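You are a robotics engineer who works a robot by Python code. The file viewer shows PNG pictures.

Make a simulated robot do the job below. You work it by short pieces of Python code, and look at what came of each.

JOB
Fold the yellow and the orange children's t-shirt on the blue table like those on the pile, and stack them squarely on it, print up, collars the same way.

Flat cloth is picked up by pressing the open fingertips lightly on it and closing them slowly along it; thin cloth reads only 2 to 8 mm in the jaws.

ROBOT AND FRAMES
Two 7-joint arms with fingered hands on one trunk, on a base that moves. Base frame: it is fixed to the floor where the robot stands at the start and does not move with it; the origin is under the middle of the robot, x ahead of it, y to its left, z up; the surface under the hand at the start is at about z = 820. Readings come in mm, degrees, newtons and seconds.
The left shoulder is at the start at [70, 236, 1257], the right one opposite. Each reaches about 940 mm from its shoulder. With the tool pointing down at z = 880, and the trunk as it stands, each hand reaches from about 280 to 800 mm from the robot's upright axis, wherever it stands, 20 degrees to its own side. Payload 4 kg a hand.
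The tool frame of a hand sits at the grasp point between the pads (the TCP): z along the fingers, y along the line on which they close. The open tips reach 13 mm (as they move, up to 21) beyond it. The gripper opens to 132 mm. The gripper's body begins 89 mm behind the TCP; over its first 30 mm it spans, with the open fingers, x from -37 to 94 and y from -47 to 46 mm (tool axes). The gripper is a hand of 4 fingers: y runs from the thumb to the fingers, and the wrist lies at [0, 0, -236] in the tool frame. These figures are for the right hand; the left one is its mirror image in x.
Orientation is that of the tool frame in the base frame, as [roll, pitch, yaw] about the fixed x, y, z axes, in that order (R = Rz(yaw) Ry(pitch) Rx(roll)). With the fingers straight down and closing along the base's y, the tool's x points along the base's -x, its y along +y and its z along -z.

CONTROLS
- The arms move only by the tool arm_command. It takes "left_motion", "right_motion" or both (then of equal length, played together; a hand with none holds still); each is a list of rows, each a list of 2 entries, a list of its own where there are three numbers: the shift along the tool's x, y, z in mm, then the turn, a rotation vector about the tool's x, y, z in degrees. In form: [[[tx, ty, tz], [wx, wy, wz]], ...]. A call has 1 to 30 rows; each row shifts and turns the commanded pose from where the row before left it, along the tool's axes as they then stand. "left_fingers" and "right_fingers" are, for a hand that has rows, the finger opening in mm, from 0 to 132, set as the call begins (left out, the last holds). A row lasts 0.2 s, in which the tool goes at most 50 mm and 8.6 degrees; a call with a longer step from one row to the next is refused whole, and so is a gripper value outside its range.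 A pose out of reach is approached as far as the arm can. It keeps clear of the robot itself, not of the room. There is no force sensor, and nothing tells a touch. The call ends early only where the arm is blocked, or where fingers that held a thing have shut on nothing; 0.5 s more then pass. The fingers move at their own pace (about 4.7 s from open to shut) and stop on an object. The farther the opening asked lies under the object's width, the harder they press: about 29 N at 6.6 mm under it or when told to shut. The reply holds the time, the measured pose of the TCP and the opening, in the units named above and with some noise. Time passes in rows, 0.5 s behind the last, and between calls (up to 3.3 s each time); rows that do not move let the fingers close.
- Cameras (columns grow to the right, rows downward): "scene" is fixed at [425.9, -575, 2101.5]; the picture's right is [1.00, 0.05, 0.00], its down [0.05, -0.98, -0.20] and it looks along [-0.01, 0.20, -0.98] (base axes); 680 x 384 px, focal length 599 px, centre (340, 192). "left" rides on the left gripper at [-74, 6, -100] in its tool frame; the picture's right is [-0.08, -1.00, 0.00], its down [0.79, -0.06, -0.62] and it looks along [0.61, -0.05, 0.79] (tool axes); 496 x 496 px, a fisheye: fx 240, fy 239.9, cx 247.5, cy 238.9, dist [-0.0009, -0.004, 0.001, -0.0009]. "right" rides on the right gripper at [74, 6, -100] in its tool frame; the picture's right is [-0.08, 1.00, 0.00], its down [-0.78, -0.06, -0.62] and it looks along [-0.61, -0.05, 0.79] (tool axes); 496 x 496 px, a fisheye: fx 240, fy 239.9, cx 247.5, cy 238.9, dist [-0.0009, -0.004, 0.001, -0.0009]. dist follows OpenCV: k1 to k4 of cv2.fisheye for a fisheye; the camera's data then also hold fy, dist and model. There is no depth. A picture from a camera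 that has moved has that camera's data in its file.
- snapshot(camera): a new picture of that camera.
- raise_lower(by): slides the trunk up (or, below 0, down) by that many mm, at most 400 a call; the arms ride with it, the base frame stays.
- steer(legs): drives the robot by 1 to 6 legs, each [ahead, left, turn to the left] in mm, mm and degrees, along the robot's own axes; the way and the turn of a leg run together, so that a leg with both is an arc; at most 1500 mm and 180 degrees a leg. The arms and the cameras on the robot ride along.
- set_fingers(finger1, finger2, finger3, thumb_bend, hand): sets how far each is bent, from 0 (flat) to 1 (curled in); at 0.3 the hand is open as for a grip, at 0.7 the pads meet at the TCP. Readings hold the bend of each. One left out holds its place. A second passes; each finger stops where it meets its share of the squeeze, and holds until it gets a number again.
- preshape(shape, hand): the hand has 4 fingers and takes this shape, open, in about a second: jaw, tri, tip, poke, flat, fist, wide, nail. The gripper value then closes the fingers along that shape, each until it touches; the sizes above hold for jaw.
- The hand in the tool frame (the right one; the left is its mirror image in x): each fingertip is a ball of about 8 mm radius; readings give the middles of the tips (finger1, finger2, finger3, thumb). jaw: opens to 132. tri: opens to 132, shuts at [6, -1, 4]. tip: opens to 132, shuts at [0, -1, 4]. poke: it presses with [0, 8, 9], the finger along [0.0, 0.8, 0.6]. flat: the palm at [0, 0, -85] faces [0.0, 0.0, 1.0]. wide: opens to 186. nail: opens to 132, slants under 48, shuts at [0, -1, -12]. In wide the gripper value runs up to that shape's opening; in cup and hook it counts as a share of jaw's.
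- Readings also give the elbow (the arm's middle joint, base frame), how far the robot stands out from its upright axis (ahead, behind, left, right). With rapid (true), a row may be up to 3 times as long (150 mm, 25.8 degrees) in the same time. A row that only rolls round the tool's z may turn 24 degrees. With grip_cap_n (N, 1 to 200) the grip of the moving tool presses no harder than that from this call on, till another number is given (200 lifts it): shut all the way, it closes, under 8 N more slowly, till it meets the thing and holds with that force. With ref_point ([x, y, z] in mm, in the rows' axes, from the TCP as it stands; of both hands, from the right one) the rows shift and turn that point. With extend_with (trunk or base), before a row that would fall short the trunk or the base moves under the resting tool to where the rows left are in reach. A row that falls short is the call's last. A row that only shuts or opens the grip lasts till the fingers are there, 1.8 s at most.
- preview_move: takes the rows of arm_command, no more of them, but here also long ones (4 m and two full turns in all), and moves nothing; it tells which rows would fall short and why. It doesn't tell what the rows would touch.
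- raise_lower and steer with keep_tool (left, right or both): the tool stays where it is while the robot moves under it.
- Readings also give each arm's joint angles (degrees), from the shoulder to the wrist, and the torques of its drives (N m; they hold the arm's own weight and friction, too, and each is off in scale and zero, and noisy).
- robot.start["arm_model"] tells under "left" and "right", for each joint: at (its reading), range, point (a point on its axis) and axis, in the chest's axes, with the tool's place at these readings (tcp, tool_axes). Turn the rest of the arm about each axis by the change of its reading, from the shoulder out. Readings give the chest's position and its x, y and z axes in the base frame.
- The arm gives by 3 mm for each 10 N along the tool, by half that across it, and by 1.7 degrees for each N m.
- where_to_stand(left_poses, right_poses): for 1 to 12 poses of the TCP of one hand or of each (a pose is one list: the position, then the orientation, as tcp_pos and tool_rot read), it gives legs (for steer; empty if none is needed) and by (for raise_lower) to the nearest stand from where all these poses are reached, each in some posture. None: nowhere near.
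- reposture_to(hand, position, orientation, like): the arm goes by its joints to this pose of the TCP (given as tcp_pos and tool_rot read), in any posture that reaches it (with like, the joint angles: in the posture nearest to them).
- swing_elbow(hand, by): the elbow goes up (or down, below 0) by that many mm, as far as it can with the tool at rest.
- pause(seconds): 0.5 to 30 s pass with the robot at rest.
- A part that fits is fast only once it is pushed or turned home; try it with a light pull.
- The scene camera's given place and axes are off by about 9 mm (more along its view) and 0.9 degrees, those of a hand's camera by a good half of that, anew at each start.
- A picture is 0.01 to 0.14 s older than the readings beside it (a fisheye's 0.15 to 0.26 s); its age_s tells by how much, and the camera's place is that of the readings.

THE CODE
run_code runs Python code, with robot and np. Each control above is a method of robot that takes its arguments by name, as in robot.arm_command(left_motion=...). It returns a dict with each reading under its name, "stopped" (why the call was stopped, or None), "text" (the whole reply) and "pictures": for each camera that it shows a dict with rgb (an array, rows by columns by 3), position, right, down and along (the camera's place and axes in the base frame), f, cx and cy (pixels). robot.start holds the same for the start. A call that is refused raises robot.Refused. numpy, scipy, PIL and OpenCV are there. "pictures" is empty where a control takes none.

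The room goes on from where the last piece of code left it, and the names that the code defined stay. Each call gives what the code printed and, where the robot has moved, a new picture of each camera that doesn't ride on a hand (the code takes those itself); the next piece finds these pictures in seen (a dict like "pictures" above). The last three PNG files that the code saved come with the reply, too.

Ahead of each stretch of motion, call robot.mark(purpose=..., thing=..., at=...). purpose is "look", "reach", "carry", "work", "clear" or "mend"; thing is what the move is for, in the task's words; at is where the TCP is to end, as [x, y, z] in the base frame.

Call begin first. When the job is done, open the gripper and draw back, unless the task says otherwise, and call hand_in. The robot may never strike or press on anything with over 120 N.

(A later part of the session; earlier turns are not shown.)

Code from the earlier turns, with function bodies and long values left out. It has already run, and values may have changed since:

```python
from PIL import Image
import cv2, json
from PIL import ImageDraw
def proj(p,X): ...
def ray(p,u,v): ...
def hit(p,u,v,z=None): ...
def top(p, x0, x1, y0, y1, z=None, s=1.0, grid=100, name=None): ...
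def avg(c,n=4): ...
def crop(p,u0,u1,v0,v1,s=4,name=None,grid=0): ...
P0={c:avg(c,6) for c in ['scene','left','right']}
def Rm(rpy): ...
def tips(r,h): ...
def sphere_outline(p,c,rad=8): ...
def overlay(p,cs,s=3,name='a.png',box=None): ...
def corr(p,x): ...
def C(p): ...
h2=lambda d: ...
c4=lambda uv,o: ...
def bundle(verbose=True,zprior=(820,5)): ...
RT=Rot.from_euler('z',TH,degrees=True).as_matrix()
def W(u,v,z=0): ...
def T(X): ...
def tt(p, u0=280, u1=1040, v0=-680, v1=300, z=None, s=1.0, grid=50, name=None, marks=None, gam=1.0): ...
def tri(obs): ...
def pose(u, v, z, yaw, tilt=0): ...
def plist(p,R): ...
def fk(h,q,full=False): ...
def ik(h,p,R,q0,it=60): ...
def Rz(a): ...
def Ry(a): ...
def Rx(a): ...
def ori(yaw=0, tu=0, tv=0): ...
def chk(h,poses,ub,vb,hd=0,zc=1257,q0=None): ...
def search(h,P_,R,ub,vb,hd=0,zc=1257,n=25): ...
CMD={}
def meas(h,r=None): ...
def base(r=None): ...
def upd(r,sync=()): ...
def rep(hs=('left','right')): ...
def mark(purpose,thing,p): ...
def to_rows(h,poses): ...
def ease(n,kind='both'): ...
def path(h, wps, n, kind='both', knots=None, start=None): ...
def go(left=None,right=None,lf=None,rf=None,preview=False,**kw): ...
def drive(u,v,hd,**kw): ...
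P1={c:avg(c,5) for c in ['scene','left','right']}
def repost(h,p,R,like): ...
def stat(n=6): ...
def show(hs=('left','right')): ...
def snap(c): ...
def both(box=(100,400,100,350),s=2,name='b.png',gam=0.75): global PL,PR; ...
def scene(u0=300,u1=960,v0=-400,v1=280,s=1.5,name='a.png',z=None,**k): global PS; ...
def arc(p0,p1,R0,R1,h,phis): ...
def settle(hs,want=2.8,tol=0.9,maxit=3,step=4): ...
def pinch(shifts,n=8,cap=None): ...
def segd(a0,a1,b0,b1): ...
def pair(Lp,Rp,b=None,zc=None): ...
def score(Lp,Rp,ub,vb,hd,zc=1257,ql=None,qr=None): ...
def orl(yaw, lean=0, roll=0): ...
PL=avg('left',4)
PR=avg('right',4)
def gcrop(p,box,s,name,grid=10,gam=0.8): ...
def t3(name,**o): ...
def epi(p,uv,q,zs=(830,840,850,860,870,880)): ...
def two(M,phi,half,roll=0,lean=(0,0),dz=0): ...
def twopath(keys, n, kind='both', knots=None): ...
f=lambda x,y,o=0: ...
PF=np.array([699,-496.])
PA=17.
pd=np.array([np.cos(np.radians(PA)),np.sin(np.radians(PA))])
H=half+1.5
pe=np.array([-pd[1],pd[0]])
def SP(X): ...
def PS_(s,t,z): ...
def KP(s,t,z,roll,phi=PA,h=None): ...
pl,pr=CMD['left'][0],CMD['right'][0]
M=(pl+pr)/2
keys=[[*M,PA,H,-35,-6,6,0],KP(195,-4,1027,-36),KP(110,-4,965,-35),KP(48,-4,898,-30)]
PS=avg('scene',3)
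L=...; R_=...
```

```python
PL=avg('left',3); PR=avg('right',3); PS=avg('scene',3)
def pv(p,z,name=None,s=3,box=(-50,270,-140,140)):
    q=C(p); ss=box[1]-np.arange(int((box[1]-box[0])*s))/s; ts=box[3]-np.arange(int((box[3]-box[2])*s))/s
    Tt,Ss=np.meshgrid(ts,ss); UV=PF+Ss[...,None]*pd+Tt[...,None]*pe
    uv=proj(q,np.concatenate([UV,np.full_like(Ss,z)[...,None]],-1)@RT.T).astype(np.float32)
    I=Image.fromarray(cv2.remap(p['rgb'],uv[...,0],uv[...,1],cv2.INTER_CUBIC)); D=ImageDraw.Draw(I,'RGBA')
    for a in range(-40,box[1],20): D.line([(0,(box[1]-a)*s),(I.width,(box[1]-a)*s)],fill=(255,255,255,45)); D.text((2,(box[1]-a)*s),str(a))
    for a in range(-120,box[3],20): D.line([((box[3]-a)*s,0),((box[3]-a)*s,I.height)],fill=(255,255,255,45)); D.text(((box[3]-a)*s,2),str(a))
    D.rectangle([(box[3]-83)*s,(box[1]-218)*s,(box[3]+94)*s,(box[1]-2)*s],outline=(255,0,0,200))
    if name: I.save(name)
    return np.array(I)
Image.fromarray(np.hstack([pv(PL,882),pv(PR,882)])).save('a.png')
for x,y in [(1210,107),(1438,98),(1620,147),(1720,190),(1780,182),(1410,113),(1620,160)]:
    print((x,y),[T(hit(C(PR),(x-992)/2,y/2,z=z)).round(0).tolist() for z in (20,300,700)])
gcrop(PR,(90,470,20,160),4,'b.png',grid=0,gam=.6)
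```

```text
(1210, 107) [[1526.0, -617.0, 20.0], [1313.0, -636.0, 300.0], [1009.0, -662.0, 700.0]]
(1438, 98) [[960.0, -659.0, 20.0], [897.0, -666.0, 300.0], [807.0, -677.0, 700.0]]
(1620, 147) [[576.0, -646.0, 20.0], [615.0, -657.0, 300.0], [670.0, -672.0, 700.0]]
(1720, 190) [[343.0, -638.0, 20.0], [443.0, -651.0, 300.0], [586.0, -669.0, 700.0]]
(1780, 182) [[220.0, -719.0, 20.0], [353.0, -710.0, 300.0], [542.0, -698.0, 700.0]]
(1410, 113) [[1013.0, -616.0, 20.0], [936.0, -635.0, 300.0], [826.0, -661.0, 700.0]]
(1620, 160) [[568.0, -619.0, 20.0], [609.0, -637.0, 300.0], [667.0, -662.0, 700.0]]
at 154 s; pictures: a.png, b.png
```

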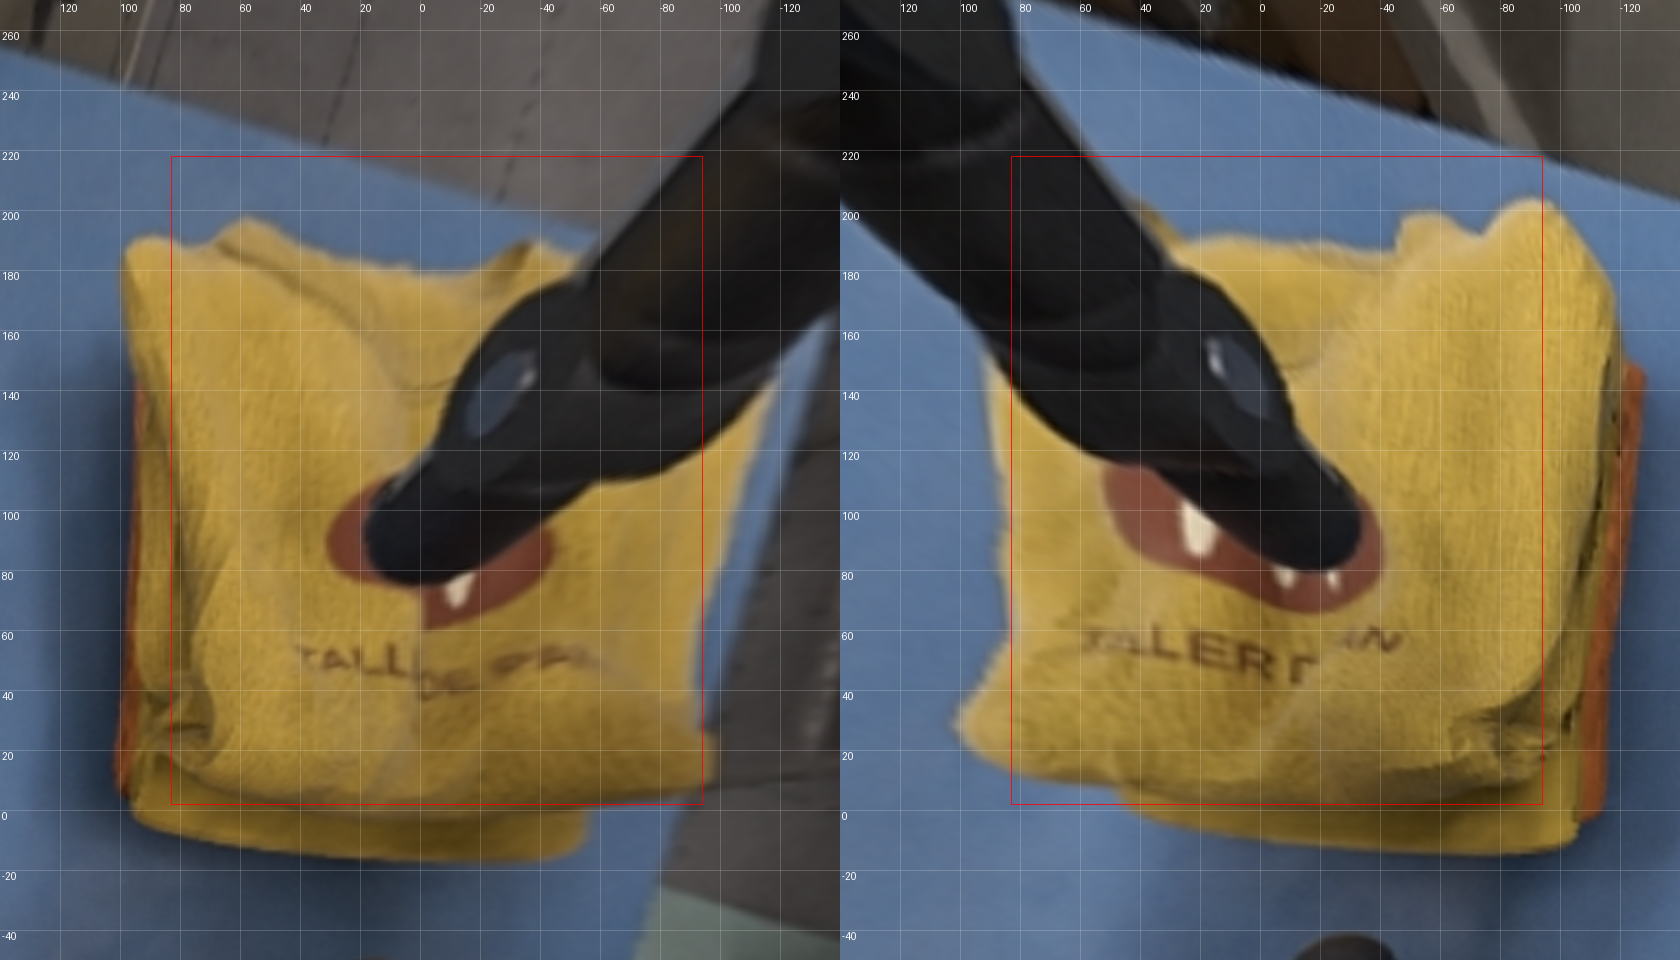

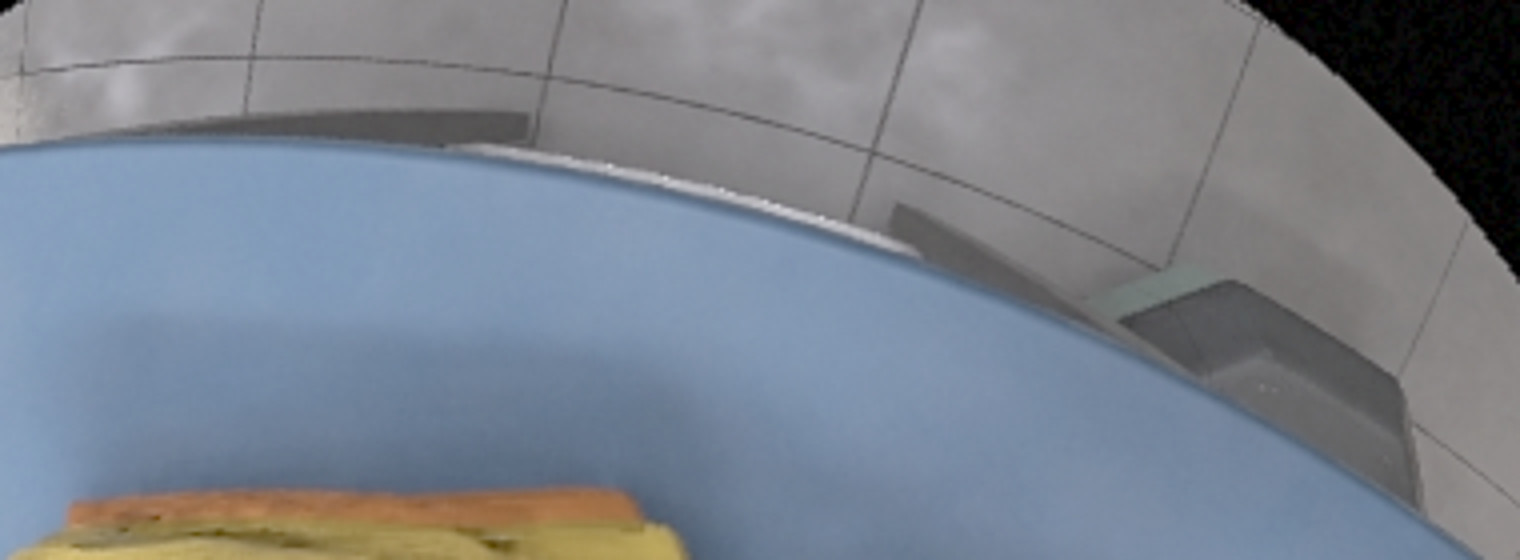

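```python
gcrop(PL,(0,160,65,245),6,'a.png',gam=.75); gcrop(P0['right'],(125,275,0,155),7,'b.png',gam=.9); gcrop(P1['scene'],(210,335,295,384),9,'c.png',gam=.7)
```

```text
at 154 s; pictures: a.png, b.png, c.png
```

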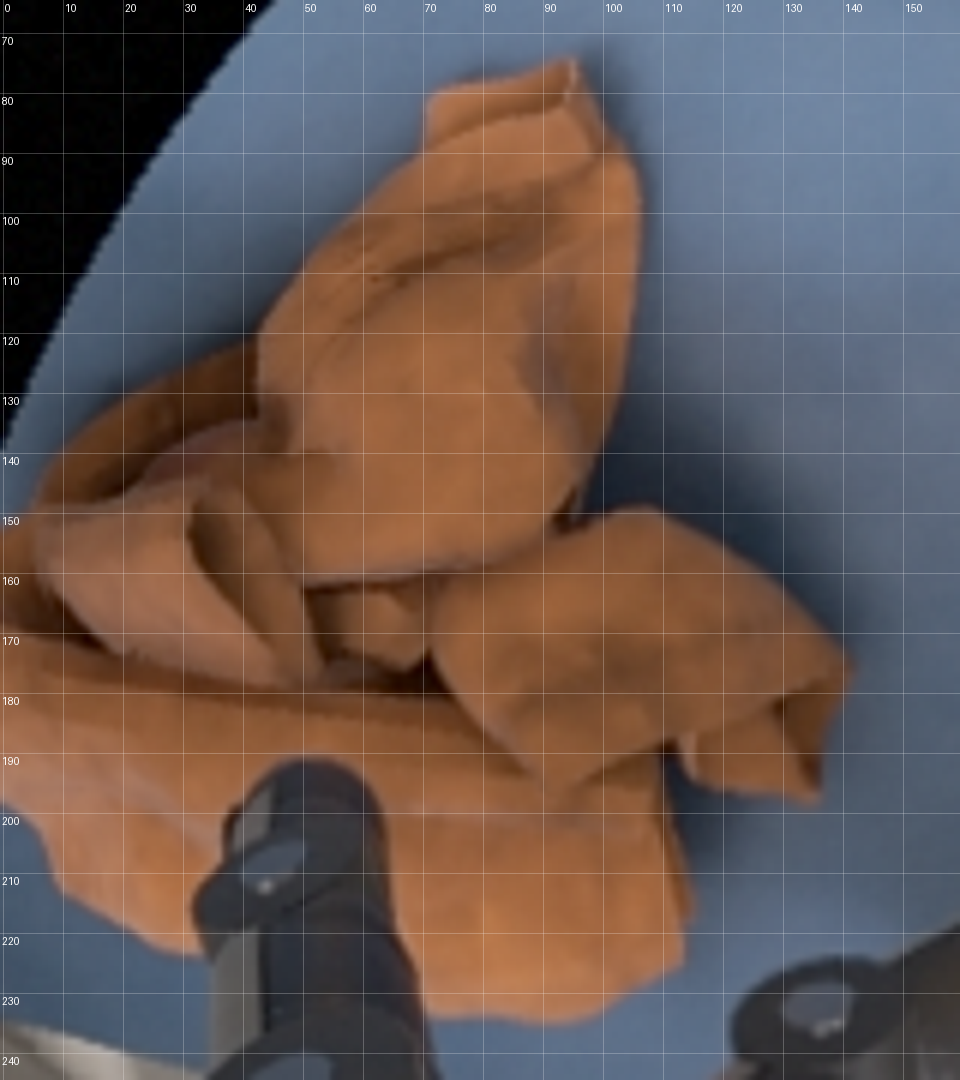

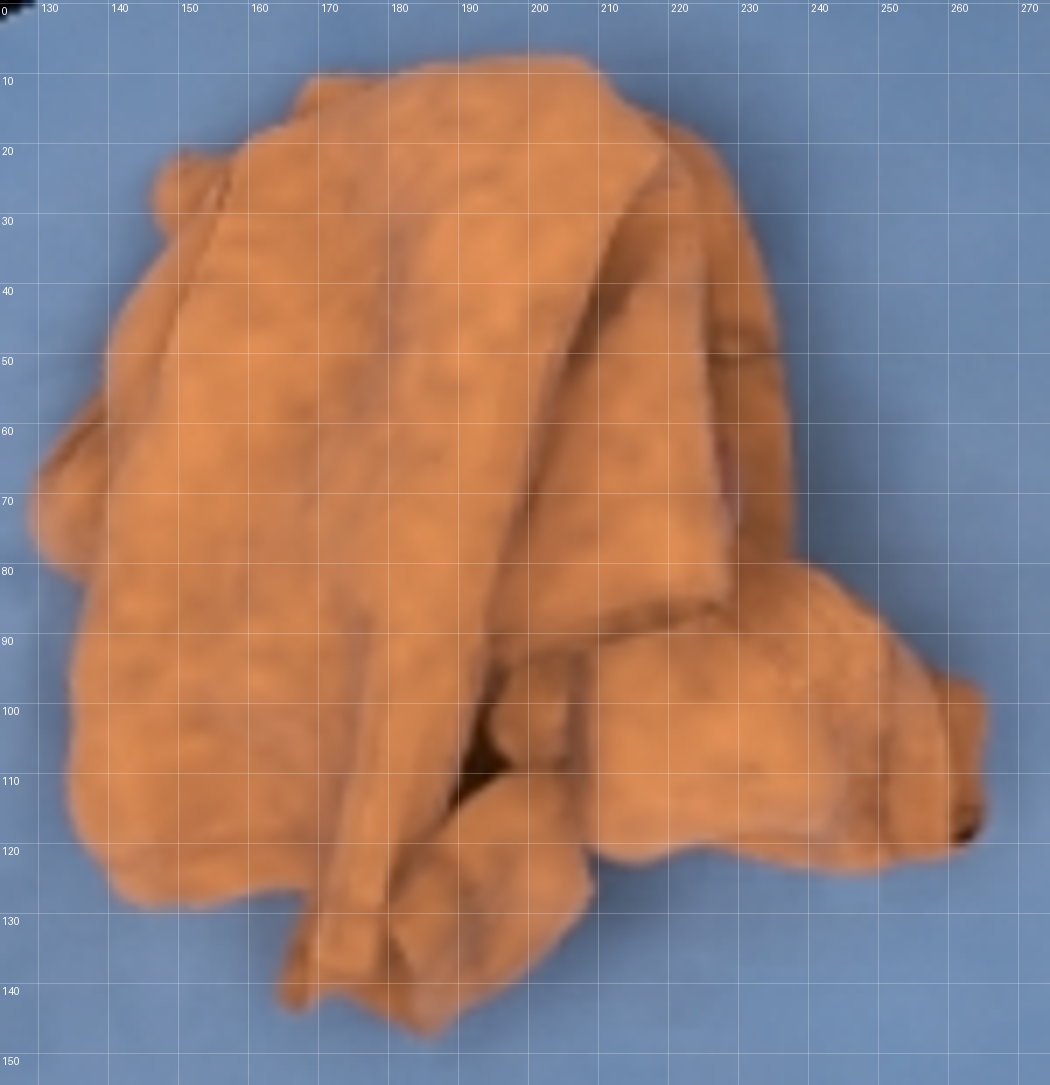

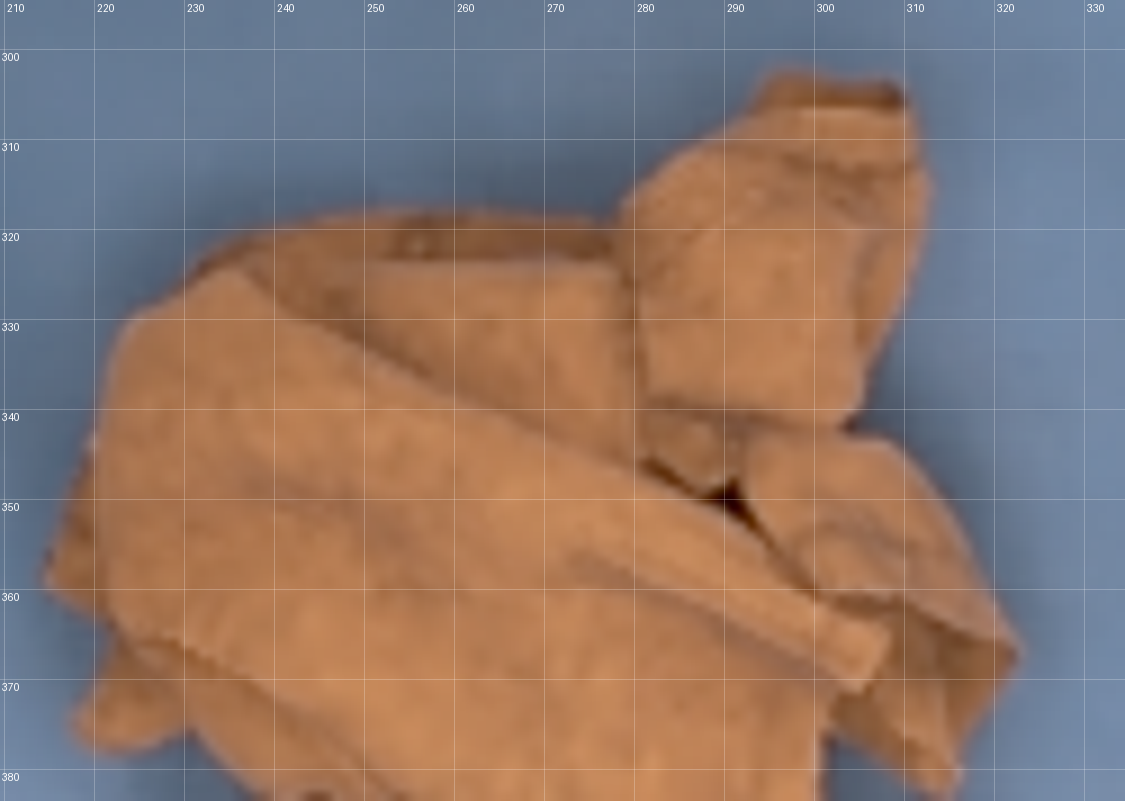

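```python
def sweep(pics,XY,zs,win=15):
    # XY: grid of table coords (h,w,2); returns best z and score
    sc=[]
    for z in zs:
        ims=[]
        for p in pics:
            uv=proj(C(p),np.concatenate([XY,np.full(XY.shape[:2]+(1,),float(z))],-1)@RT.T).astype(np.float32)
            g=np.log(cv2.remap(p['rgb'].astype(np.float32),uv[...,0],uv[...,1],cv2.INTER_LINEAR)+8).mean(2)
            g=cv2.GaussianBlur(g,(0,0),1.2); m=cv2.GaussianBlur(g,(0,0),win/2); g=g-m; ims.append(g)
        s=0;n=0
        for i in range(len(ims)):
            for j in range(i):
                B=lambda a:cv2.GaussianBlur(a,(0,0),win/2)
                s=s+B(ims[i]*ims[j])/np.sqrt(B(ims[i]**2)*B(ims[j]**2)+1e-9); n+=1
        sc.append(s/n)
    sc=np.array(sc); return np.array(zs)[sc.argmax(0)],sc.max(0)
ss=np.arange(220,-20,-1.); ts=np.arange(110,-120,-1.); Tt,Ss=np.meshgrid(ts,ss)
Z,Sc=sweep([PL,PR],PF+Ss[...,None]*pd+Tt[...,None]*pe,np.arange(858,920,2))
print('t   ',ts[20::20].astype(int))
for i in range(20,225,20): print(int(ss[i]),[f'{Z[i,j]}' if Sc[i,j]>.6 else ' - ' for j in range(20,230,20)])
```

```text
t    [  90   70   50   30   10  -10  -30  -50  -70  -90 -110]
200 [' - ', ' - ', ' - ', ' - ', ' - ', ' - ', ' - ', ' - ', ' - ', ' - ', '900']
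180 [' - ', ' - ', ' - ', ' - ', ' - ', ' - ', ' - ', ' - ', ' - ', ' - ', ' - ']
160 ['904', ' - ', ' - ', ' - ', ' - ', '912', ' - ', ' - ', ' - ', ' - ', ' - ']
140 [' - ', ' - ', ' - ', ' - ', ' - ', ' - ', ' - ', ' - ', ' - ', ' - ', ' - ']
120 [' - ', ' - ', '914', ' - ', ' - ', ' - ', ' - ', ' - ', ' - ', ' - ', '888']
100 ['878', ' - ', ' - ', ' - ', ' - ', '878', ' - ', ' - ', ' - ', ' - ', '886']
80 ['878', ' - ', ' - ', ' - ', ' - ', ' - ', ' - ', ' - ', ' - ', '886', '886']
60 ['876', '888', ' - ', ' - ', ' - ', ' - ', ' - ', ' - ', ' - ', '886', '886']
40 [' - ', ' - ', ' - ', ' - ', ' - ', ' - ', ' - ', ' - ', ' - ', ' - ', ' - ']
20 [' - ', ' - ', ' - ', ' - ', ' - ', '890', ' - ', ' - ', ' - ', ' - ', ' - ']
0 [' - ', ' - ', '862', '866', ' - ', ' - ', ' - ', '874', '872', ' - ', ' - ']
at 154 s; pictures: none, as the robot has not moved
```

```python
mark('reach','orange t-shirt',(570,-555,975))
go(right=path('right',[((575,-565,975),ori(90))],7)); show(['right'])
PR=avg('right',3); gcrop(PR,(0,496,0,400),2,'a.png',grid=0); gcrop(PR,(170,420,130,330),5,'b.png',gam=.7)
```

```text
right z 975.0 err [-0.5  1.3 -0.8] w 60.1 tq [17.53, 0.13, 6.62, -2.34, 0.14, 0.04, -0.13] tips [[101.5, -12.9], [37.7, 4.7], [103.3, -11.9], [-39.1, 3.7]]
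at 155 s; pictures: scene, a.png, b.png
```

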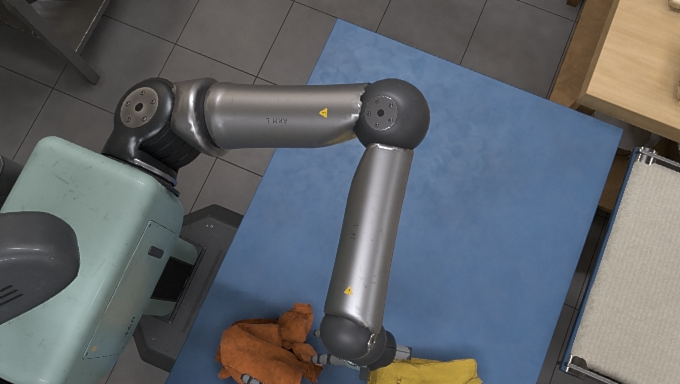

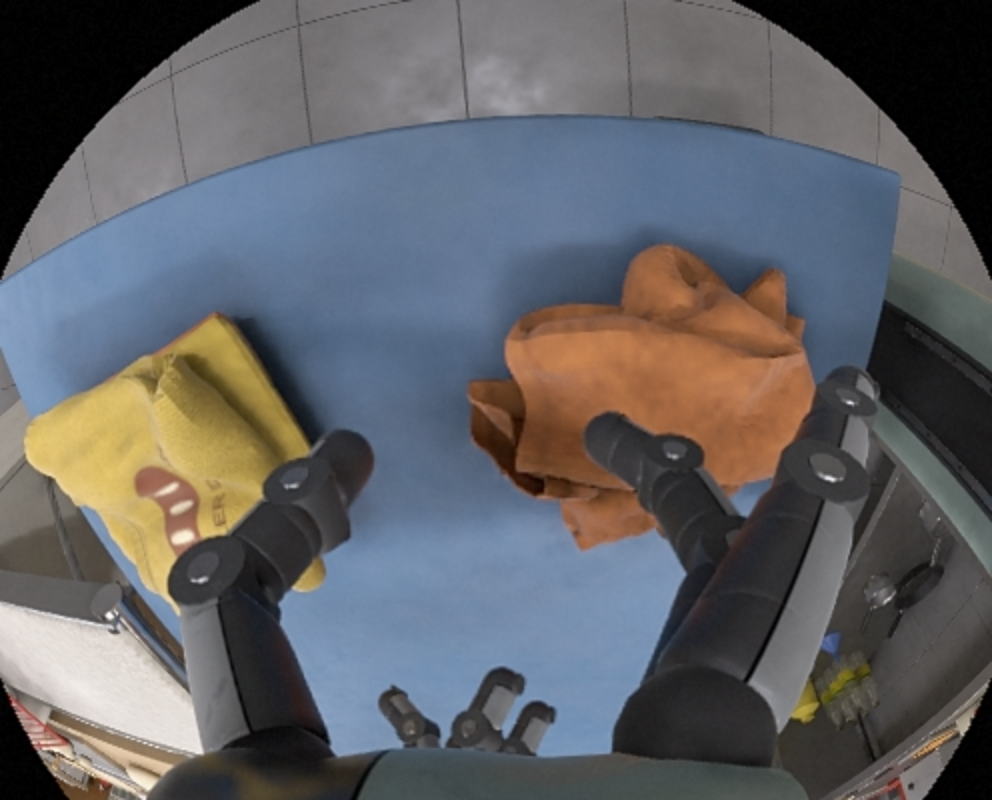

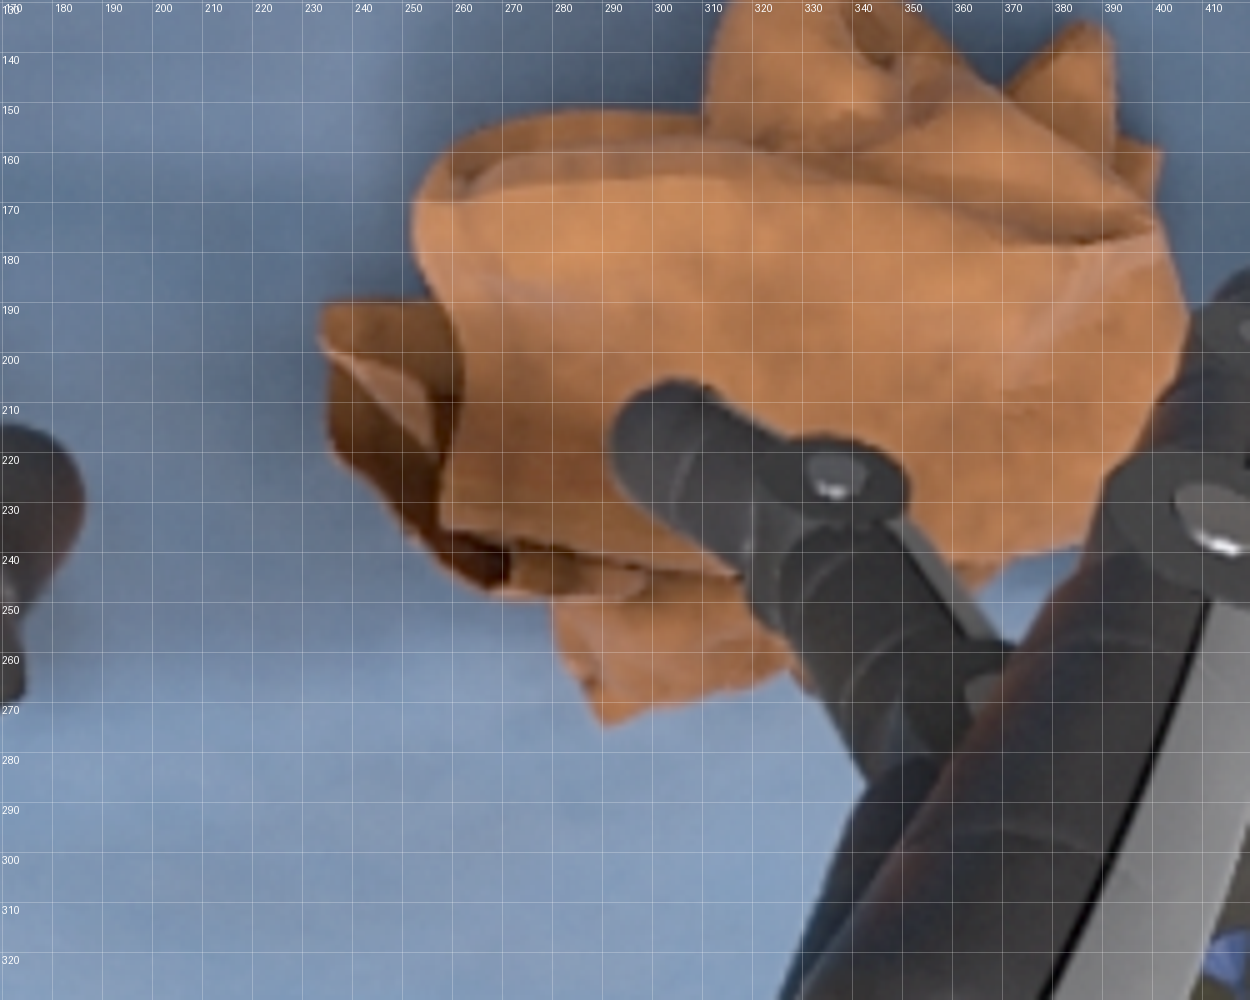

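```python
def enh(p,box,s,sig=6,k=4):
    a=np.array(crop(p,*box,s)).astype(np.float32); g=np.log(a[...,0]+a[...,1]+10)
    d=g-cv2.GaussianBlur(g,(0,0),sig*s/2)
    return np.clip(128+d*128*k*2,0,255).astype(np.uint8)
PL=avg('left',10); PR=avg('right',10); PS=avg('scene',10)
Image.fromarray(enh(PR,(220,420,110,280),6)).save('a.png')
Image.fromarray(enh(PL,(0,160,65,245),6)).save('b.png')
Image.fromarray(np.vstack([enh(P1['scene'],(210,335,295,384),7),enh(P0['right'],(125,250,60,155),7)])).save('c.png')
```

```text
at 155 s; pictures: a.png, b.png, c.png
```

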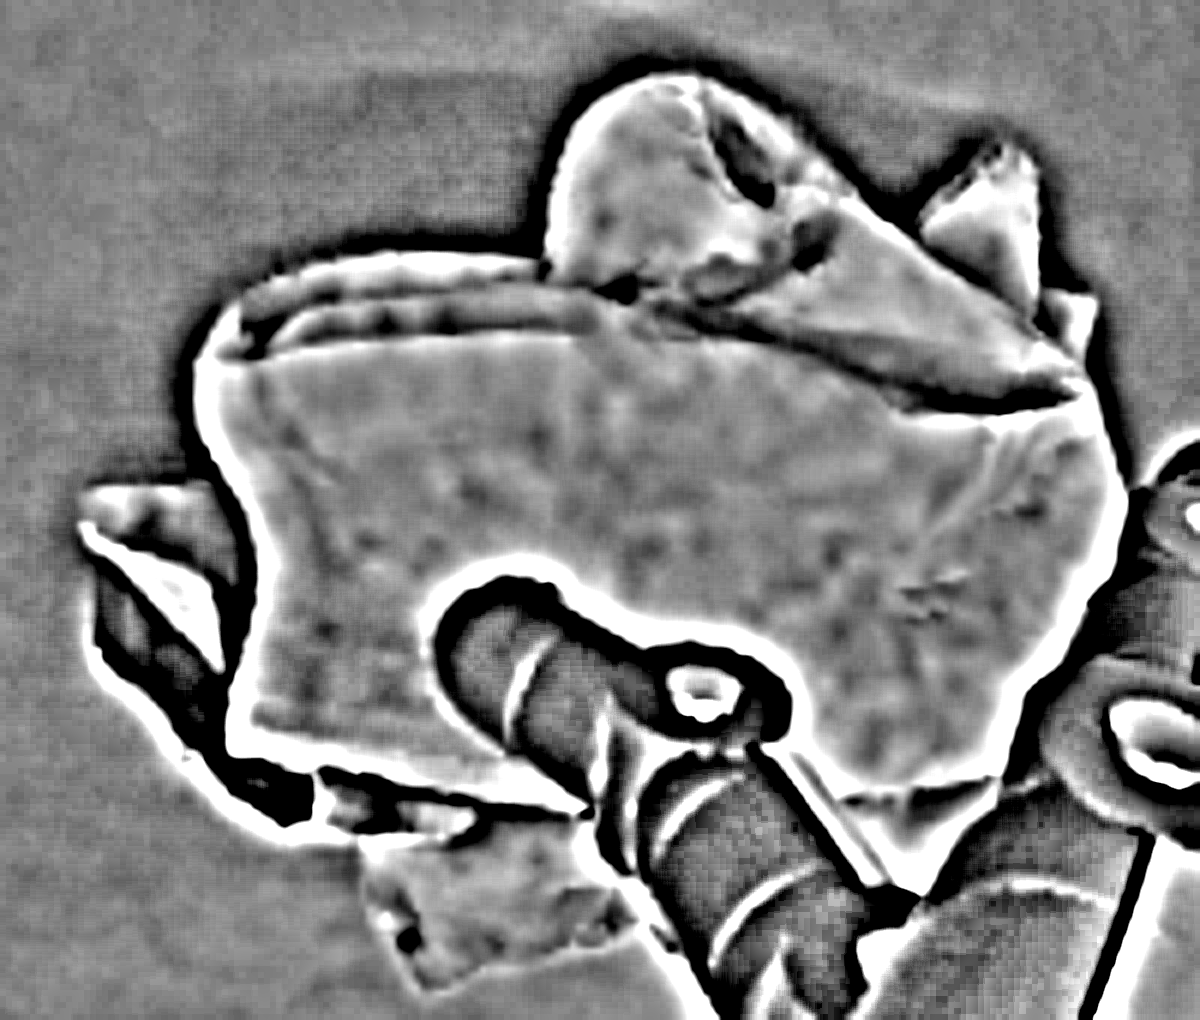

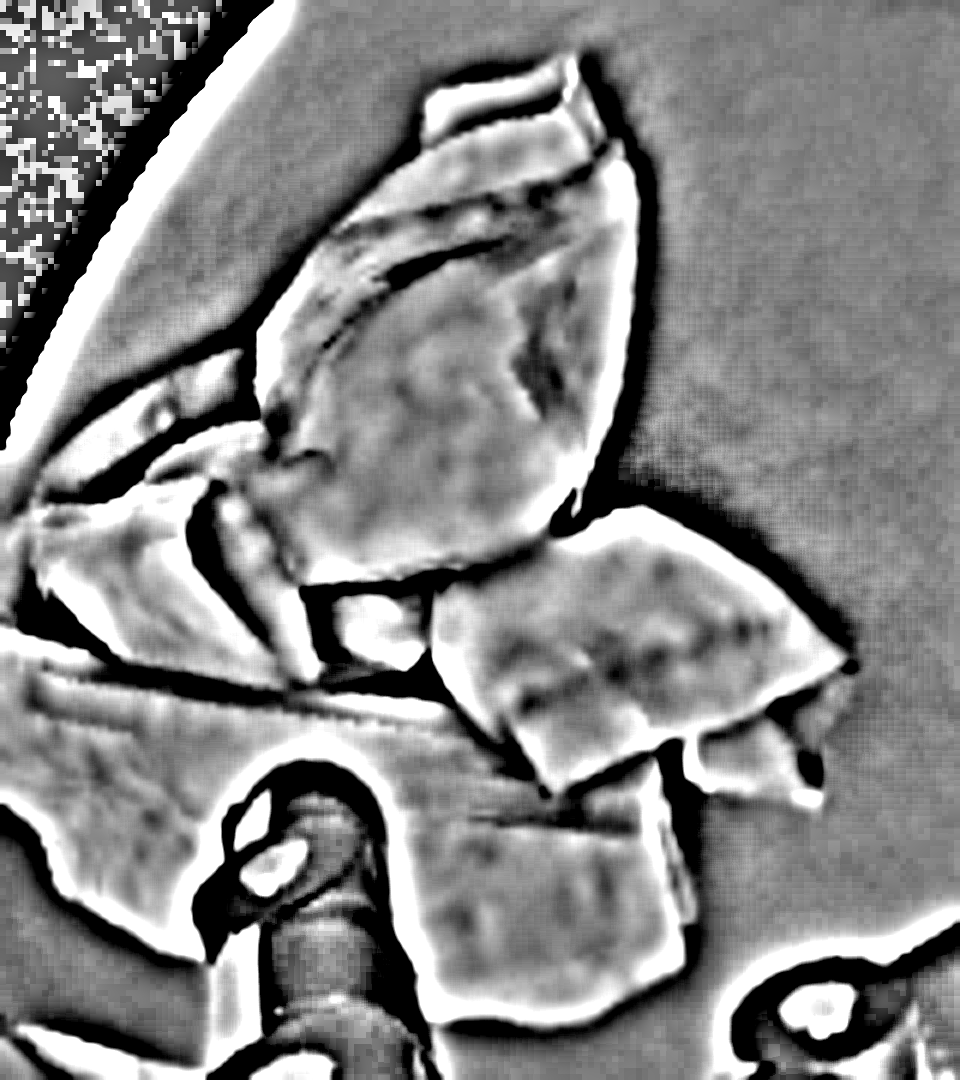

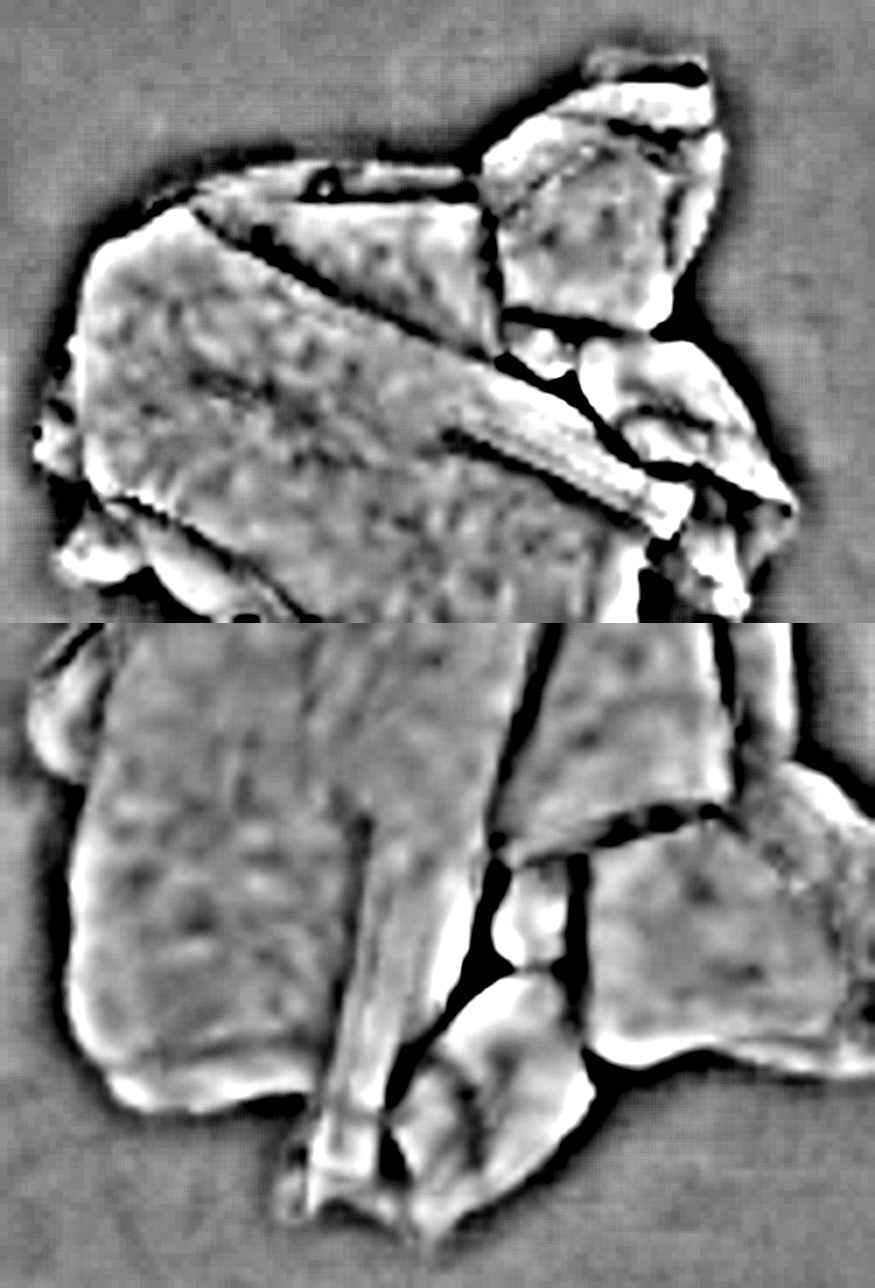

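```python
def tt3(n,*obs):
    X,e=tri(list(obs)); print(n,T(X).round(0),e); return T(X)
tt3('corner',(PR,(258,235)),(P0['right'],(170.5,138)),(P1['scene'],(304.5,371)))
tt3('corner2',(P0['right'],(178,138.5)),(P1['scene'],(308.5,365)))
tt3('corner L',(PL,(108,192)),(P1['scene'],(308.5,365)),(P0['right'],(178,138.5)))
tt3('other piece top',(PL,(91,197)),(P1['scene'],(300,361)),(P0['right'],(181,132)))
tt3('other piece tip',(PL,(142,175)),(P1['scene'],(323,367)),(P0['right'],(186,147.5)))
tt3('other piece tip2',(PL,(136,198)),(P1['scene'],(315,383)),(P0['right'],(166,143.5)),(PR,(234,191)))
tt3('panel corner',(PR,(253,173)),(P0['right'],(146,129)))
tt3('sleeve tip',(PL,(95,74)),(P1['scene'],(310,304)),(P0['right'],(264,118)))
```

```text
corner [ 562. -495.  889.] [1.9, 2.7, 3.8]
corner2 [ 562. -484.  886.] [0.9, 0.9]
corner L [ 563. -484.  874.] [4.5, 2.0, 4.1]
other piece top [ 548. -481.  890.] [2.8, 4.9, 4.6]
other piece tip [ 590. -480.  831.] [2.3, 1.7, 2.1]
other piece tip2 [ 588. -515.  830.] [3.7, 2.3, 4.4, 1.5]
panel corner [ 567. -544.  849.] [1.8, 1.8]
sleeve tip [ 515. -375.  830.] [2.8, 1.3, 2.4]
at 155 s; pictures: none, as the robot has not moved
```

```python
Rg=ori(0,-28); G=np.array([553,-490,881.]); pre=G-Rg[:,2]*38
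mark('reach','orange t-shirt',G)
L=path('left',[((630,-235,1010),ori(95))],13); R_=path('right',[((585,-505,955),ori(25,-20)),(pre,Rg)],13)
go(L,R_,preview=True)
go(L,R_,rf=24); show(['right']); PR=avg('right',3); gcrop(PR,(140,360,120,330),5,'a.png',gam=.7)
for q in [(562,-490,887),(540,-490,887),(520,-490,887)]: print(proj(C(PR),W(*q)).round(0))
```

```text
every row is in reach
left fingertips at the last pose, as now bent (base frame): [[415.0, -390.0, 1023.0], [471.0, -430.0, 1005.0], [403.0, -435.0, 1022.0], [546.0, -451.0, 1007.0]]
right fingertips at the last pose, as now bent (base frame): [[384.0, -558.0, 936.0], [373.0, -622.0, 910.0], [423.0, -571.0, 914.0], [347.0, -694.0, 911.0]]
Traceback (most recent call last):
  File "code70", line 6, in <module>
    go(L,R_,rf=24); show(['right']); PR=avg('right',3); gcrop(PR,(140,360,120,330),5,'a.png',gam=.7)
    ~~^^^^^^^^^^^^
  File "code10", line 49, in go
    r=robot.arm_command(**a); upd(r)
Refused: row 5 steps farther than a row can; nothing moved
at 155 s; pictures: scene
```

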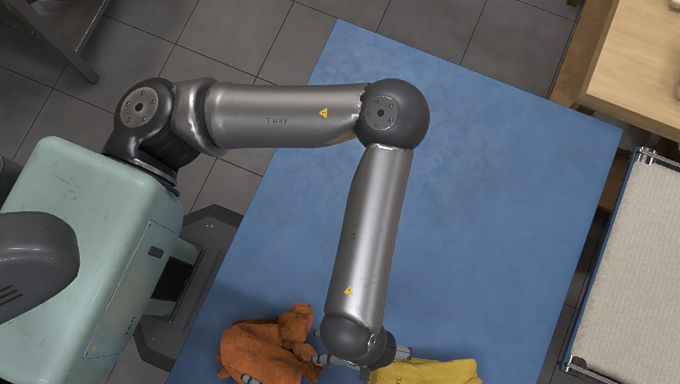

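```python
L=path('left',[((630,-235,1010),ori(95))],17); R_=path('right',[((585,-505,955),ori(25,-20)),(pre,Rg)],17)
go(L,R_,rf=24); show(['right']); PR=avg('right',3); gcrop(PR,(140,360,120,330),5,'a.png',gam=.7)
for q in [(562,-490,887),(540,-490,887),(520,-490,887)]: print(proj(C(PR),W(*q)).round(0))
```

```text
right z 914.6 err [0.8 0.7 0.7] w 24.1 tq [22.25, 1.46, 7.59, -1.89, -0.13, 0.48, -0.14] tips [[101.5, -12.9], [20.0, 5.2], [102.4, -11.3], [-22.3, 3.5]]
[238. 208.]
[235. 175.]
[233. 145.]
at 160 s; pictures: scene, a.png
```

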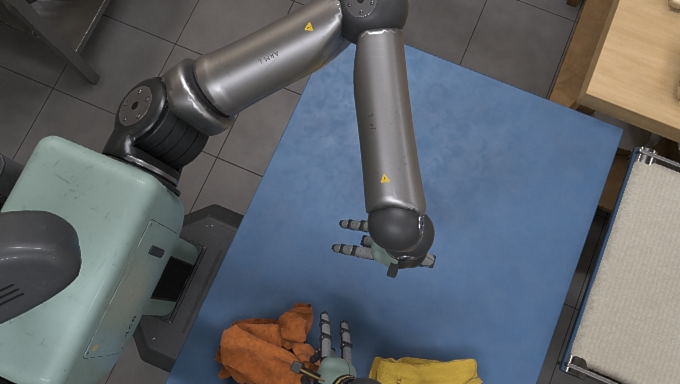

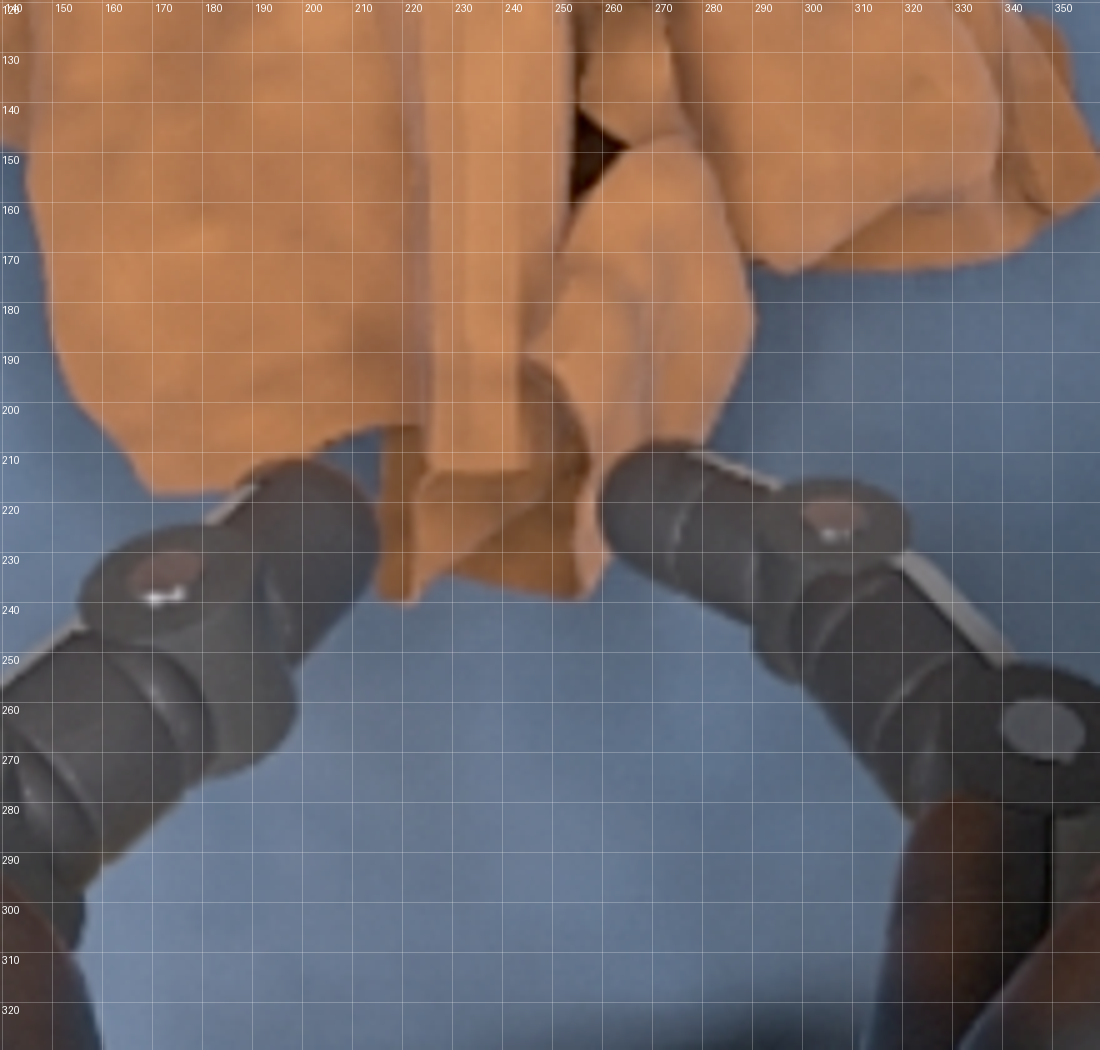

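```python
G=np.array([553,-492,880.])
go(right=path('right',[(G,Rg)],5))
go(right=[(G,Rg)]*5,rf=0); show(['right']); PR=avg('right',2); gcrop(PR,(140,360,120,330),4,'a.png',gam=.7)
mark('work','orange t-shirt',(520,-470,1010))
go(right=path('right',[((548,-488,930),Rg),((525,-470,1010),ori(10,-20))],8)); show(['right']); both((0,496,0,400),2)
```

```text
right z 880.0 err [0.1 0.6 0. ] w 0.0 tq [21.18, 1.32, 7.63, -1.09, 0.05, 0.34, -0.08] tips [[78.3, 4.3], [8.8, 6.2], [79.2, 4.1], [-10.4, 3.4]]
right z 1010.0 err [0.1 1.1 0.2] w 0.0 tq [19.12, 1.68, 7.31, -3.72, 0.14, 0.4, -0.15] tips [[78.3, 4.3], [8.8, 6.2], [79.2, 4.1], [-10.4, 3.4]]
at 168 s; pictures: scene, a.png, b.png
```

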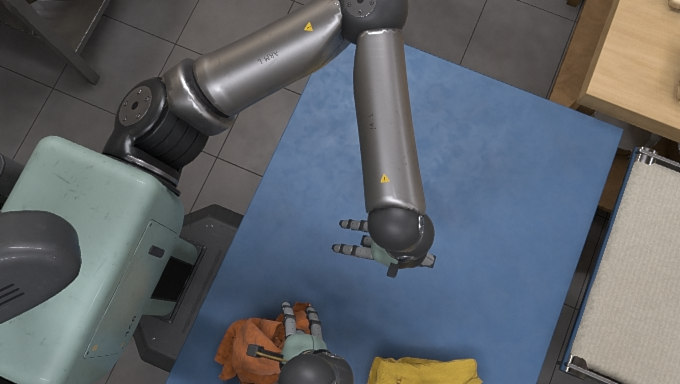

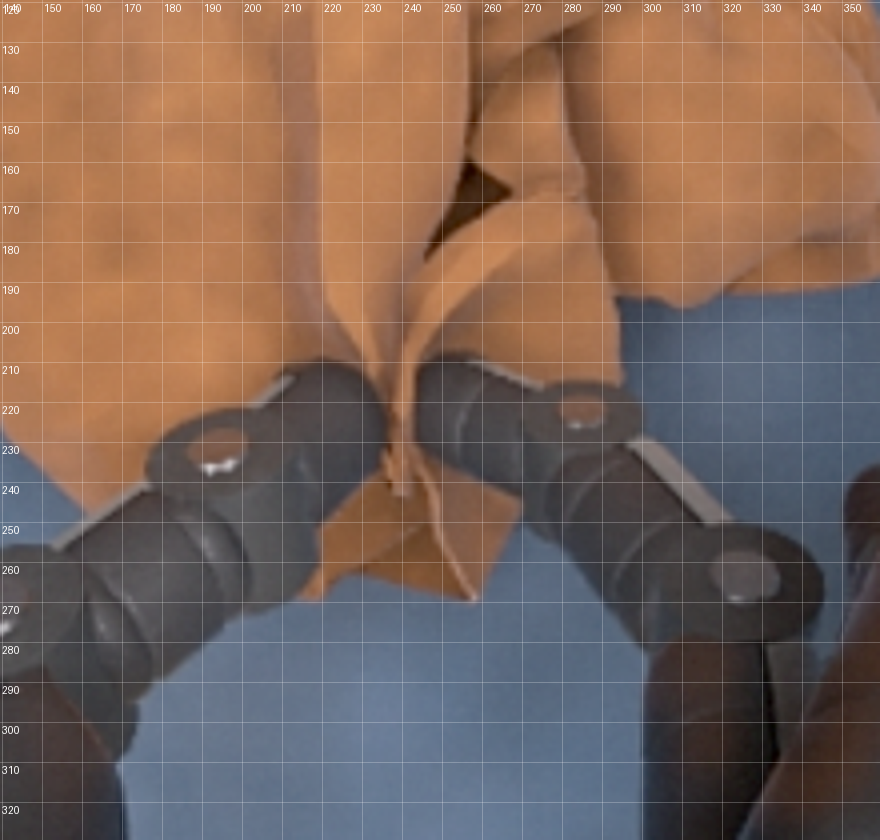

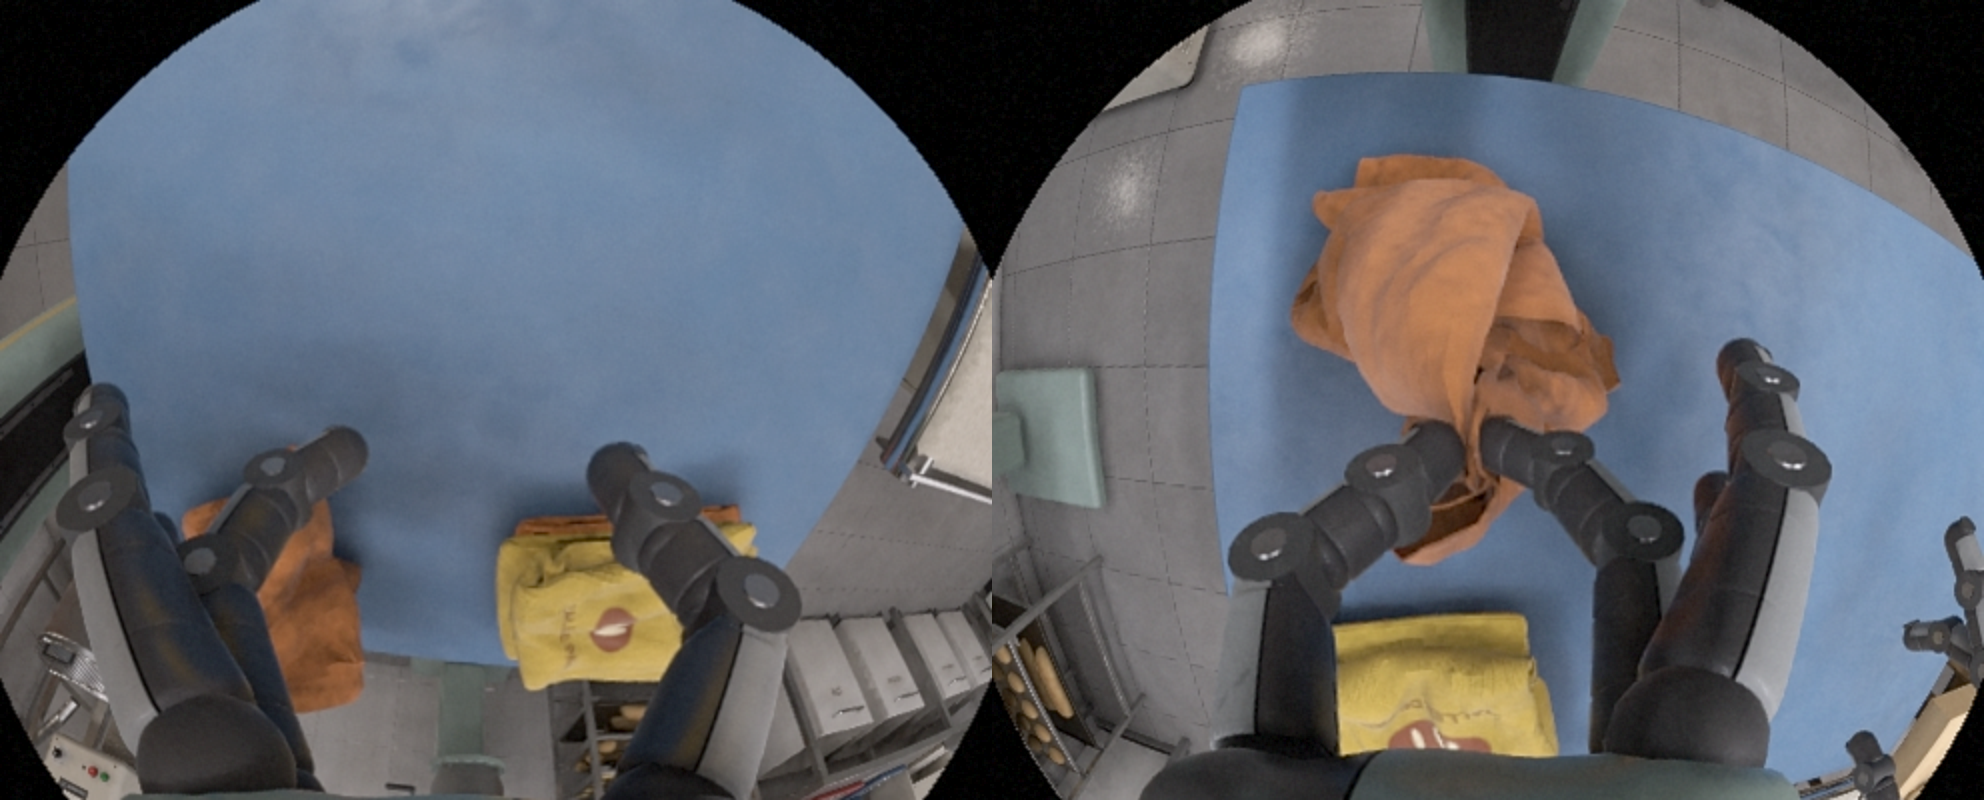

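```python
PL=avg('left',4); PR=avg('right',4)
gcrop(PL,(80,200,230,370),7,'a.png',gam=.7); gcrop(PR,(140,330,70,300),5,'b.png',gam=.7)
```

```text
at 168 s; pictures: a.png, b.png
```

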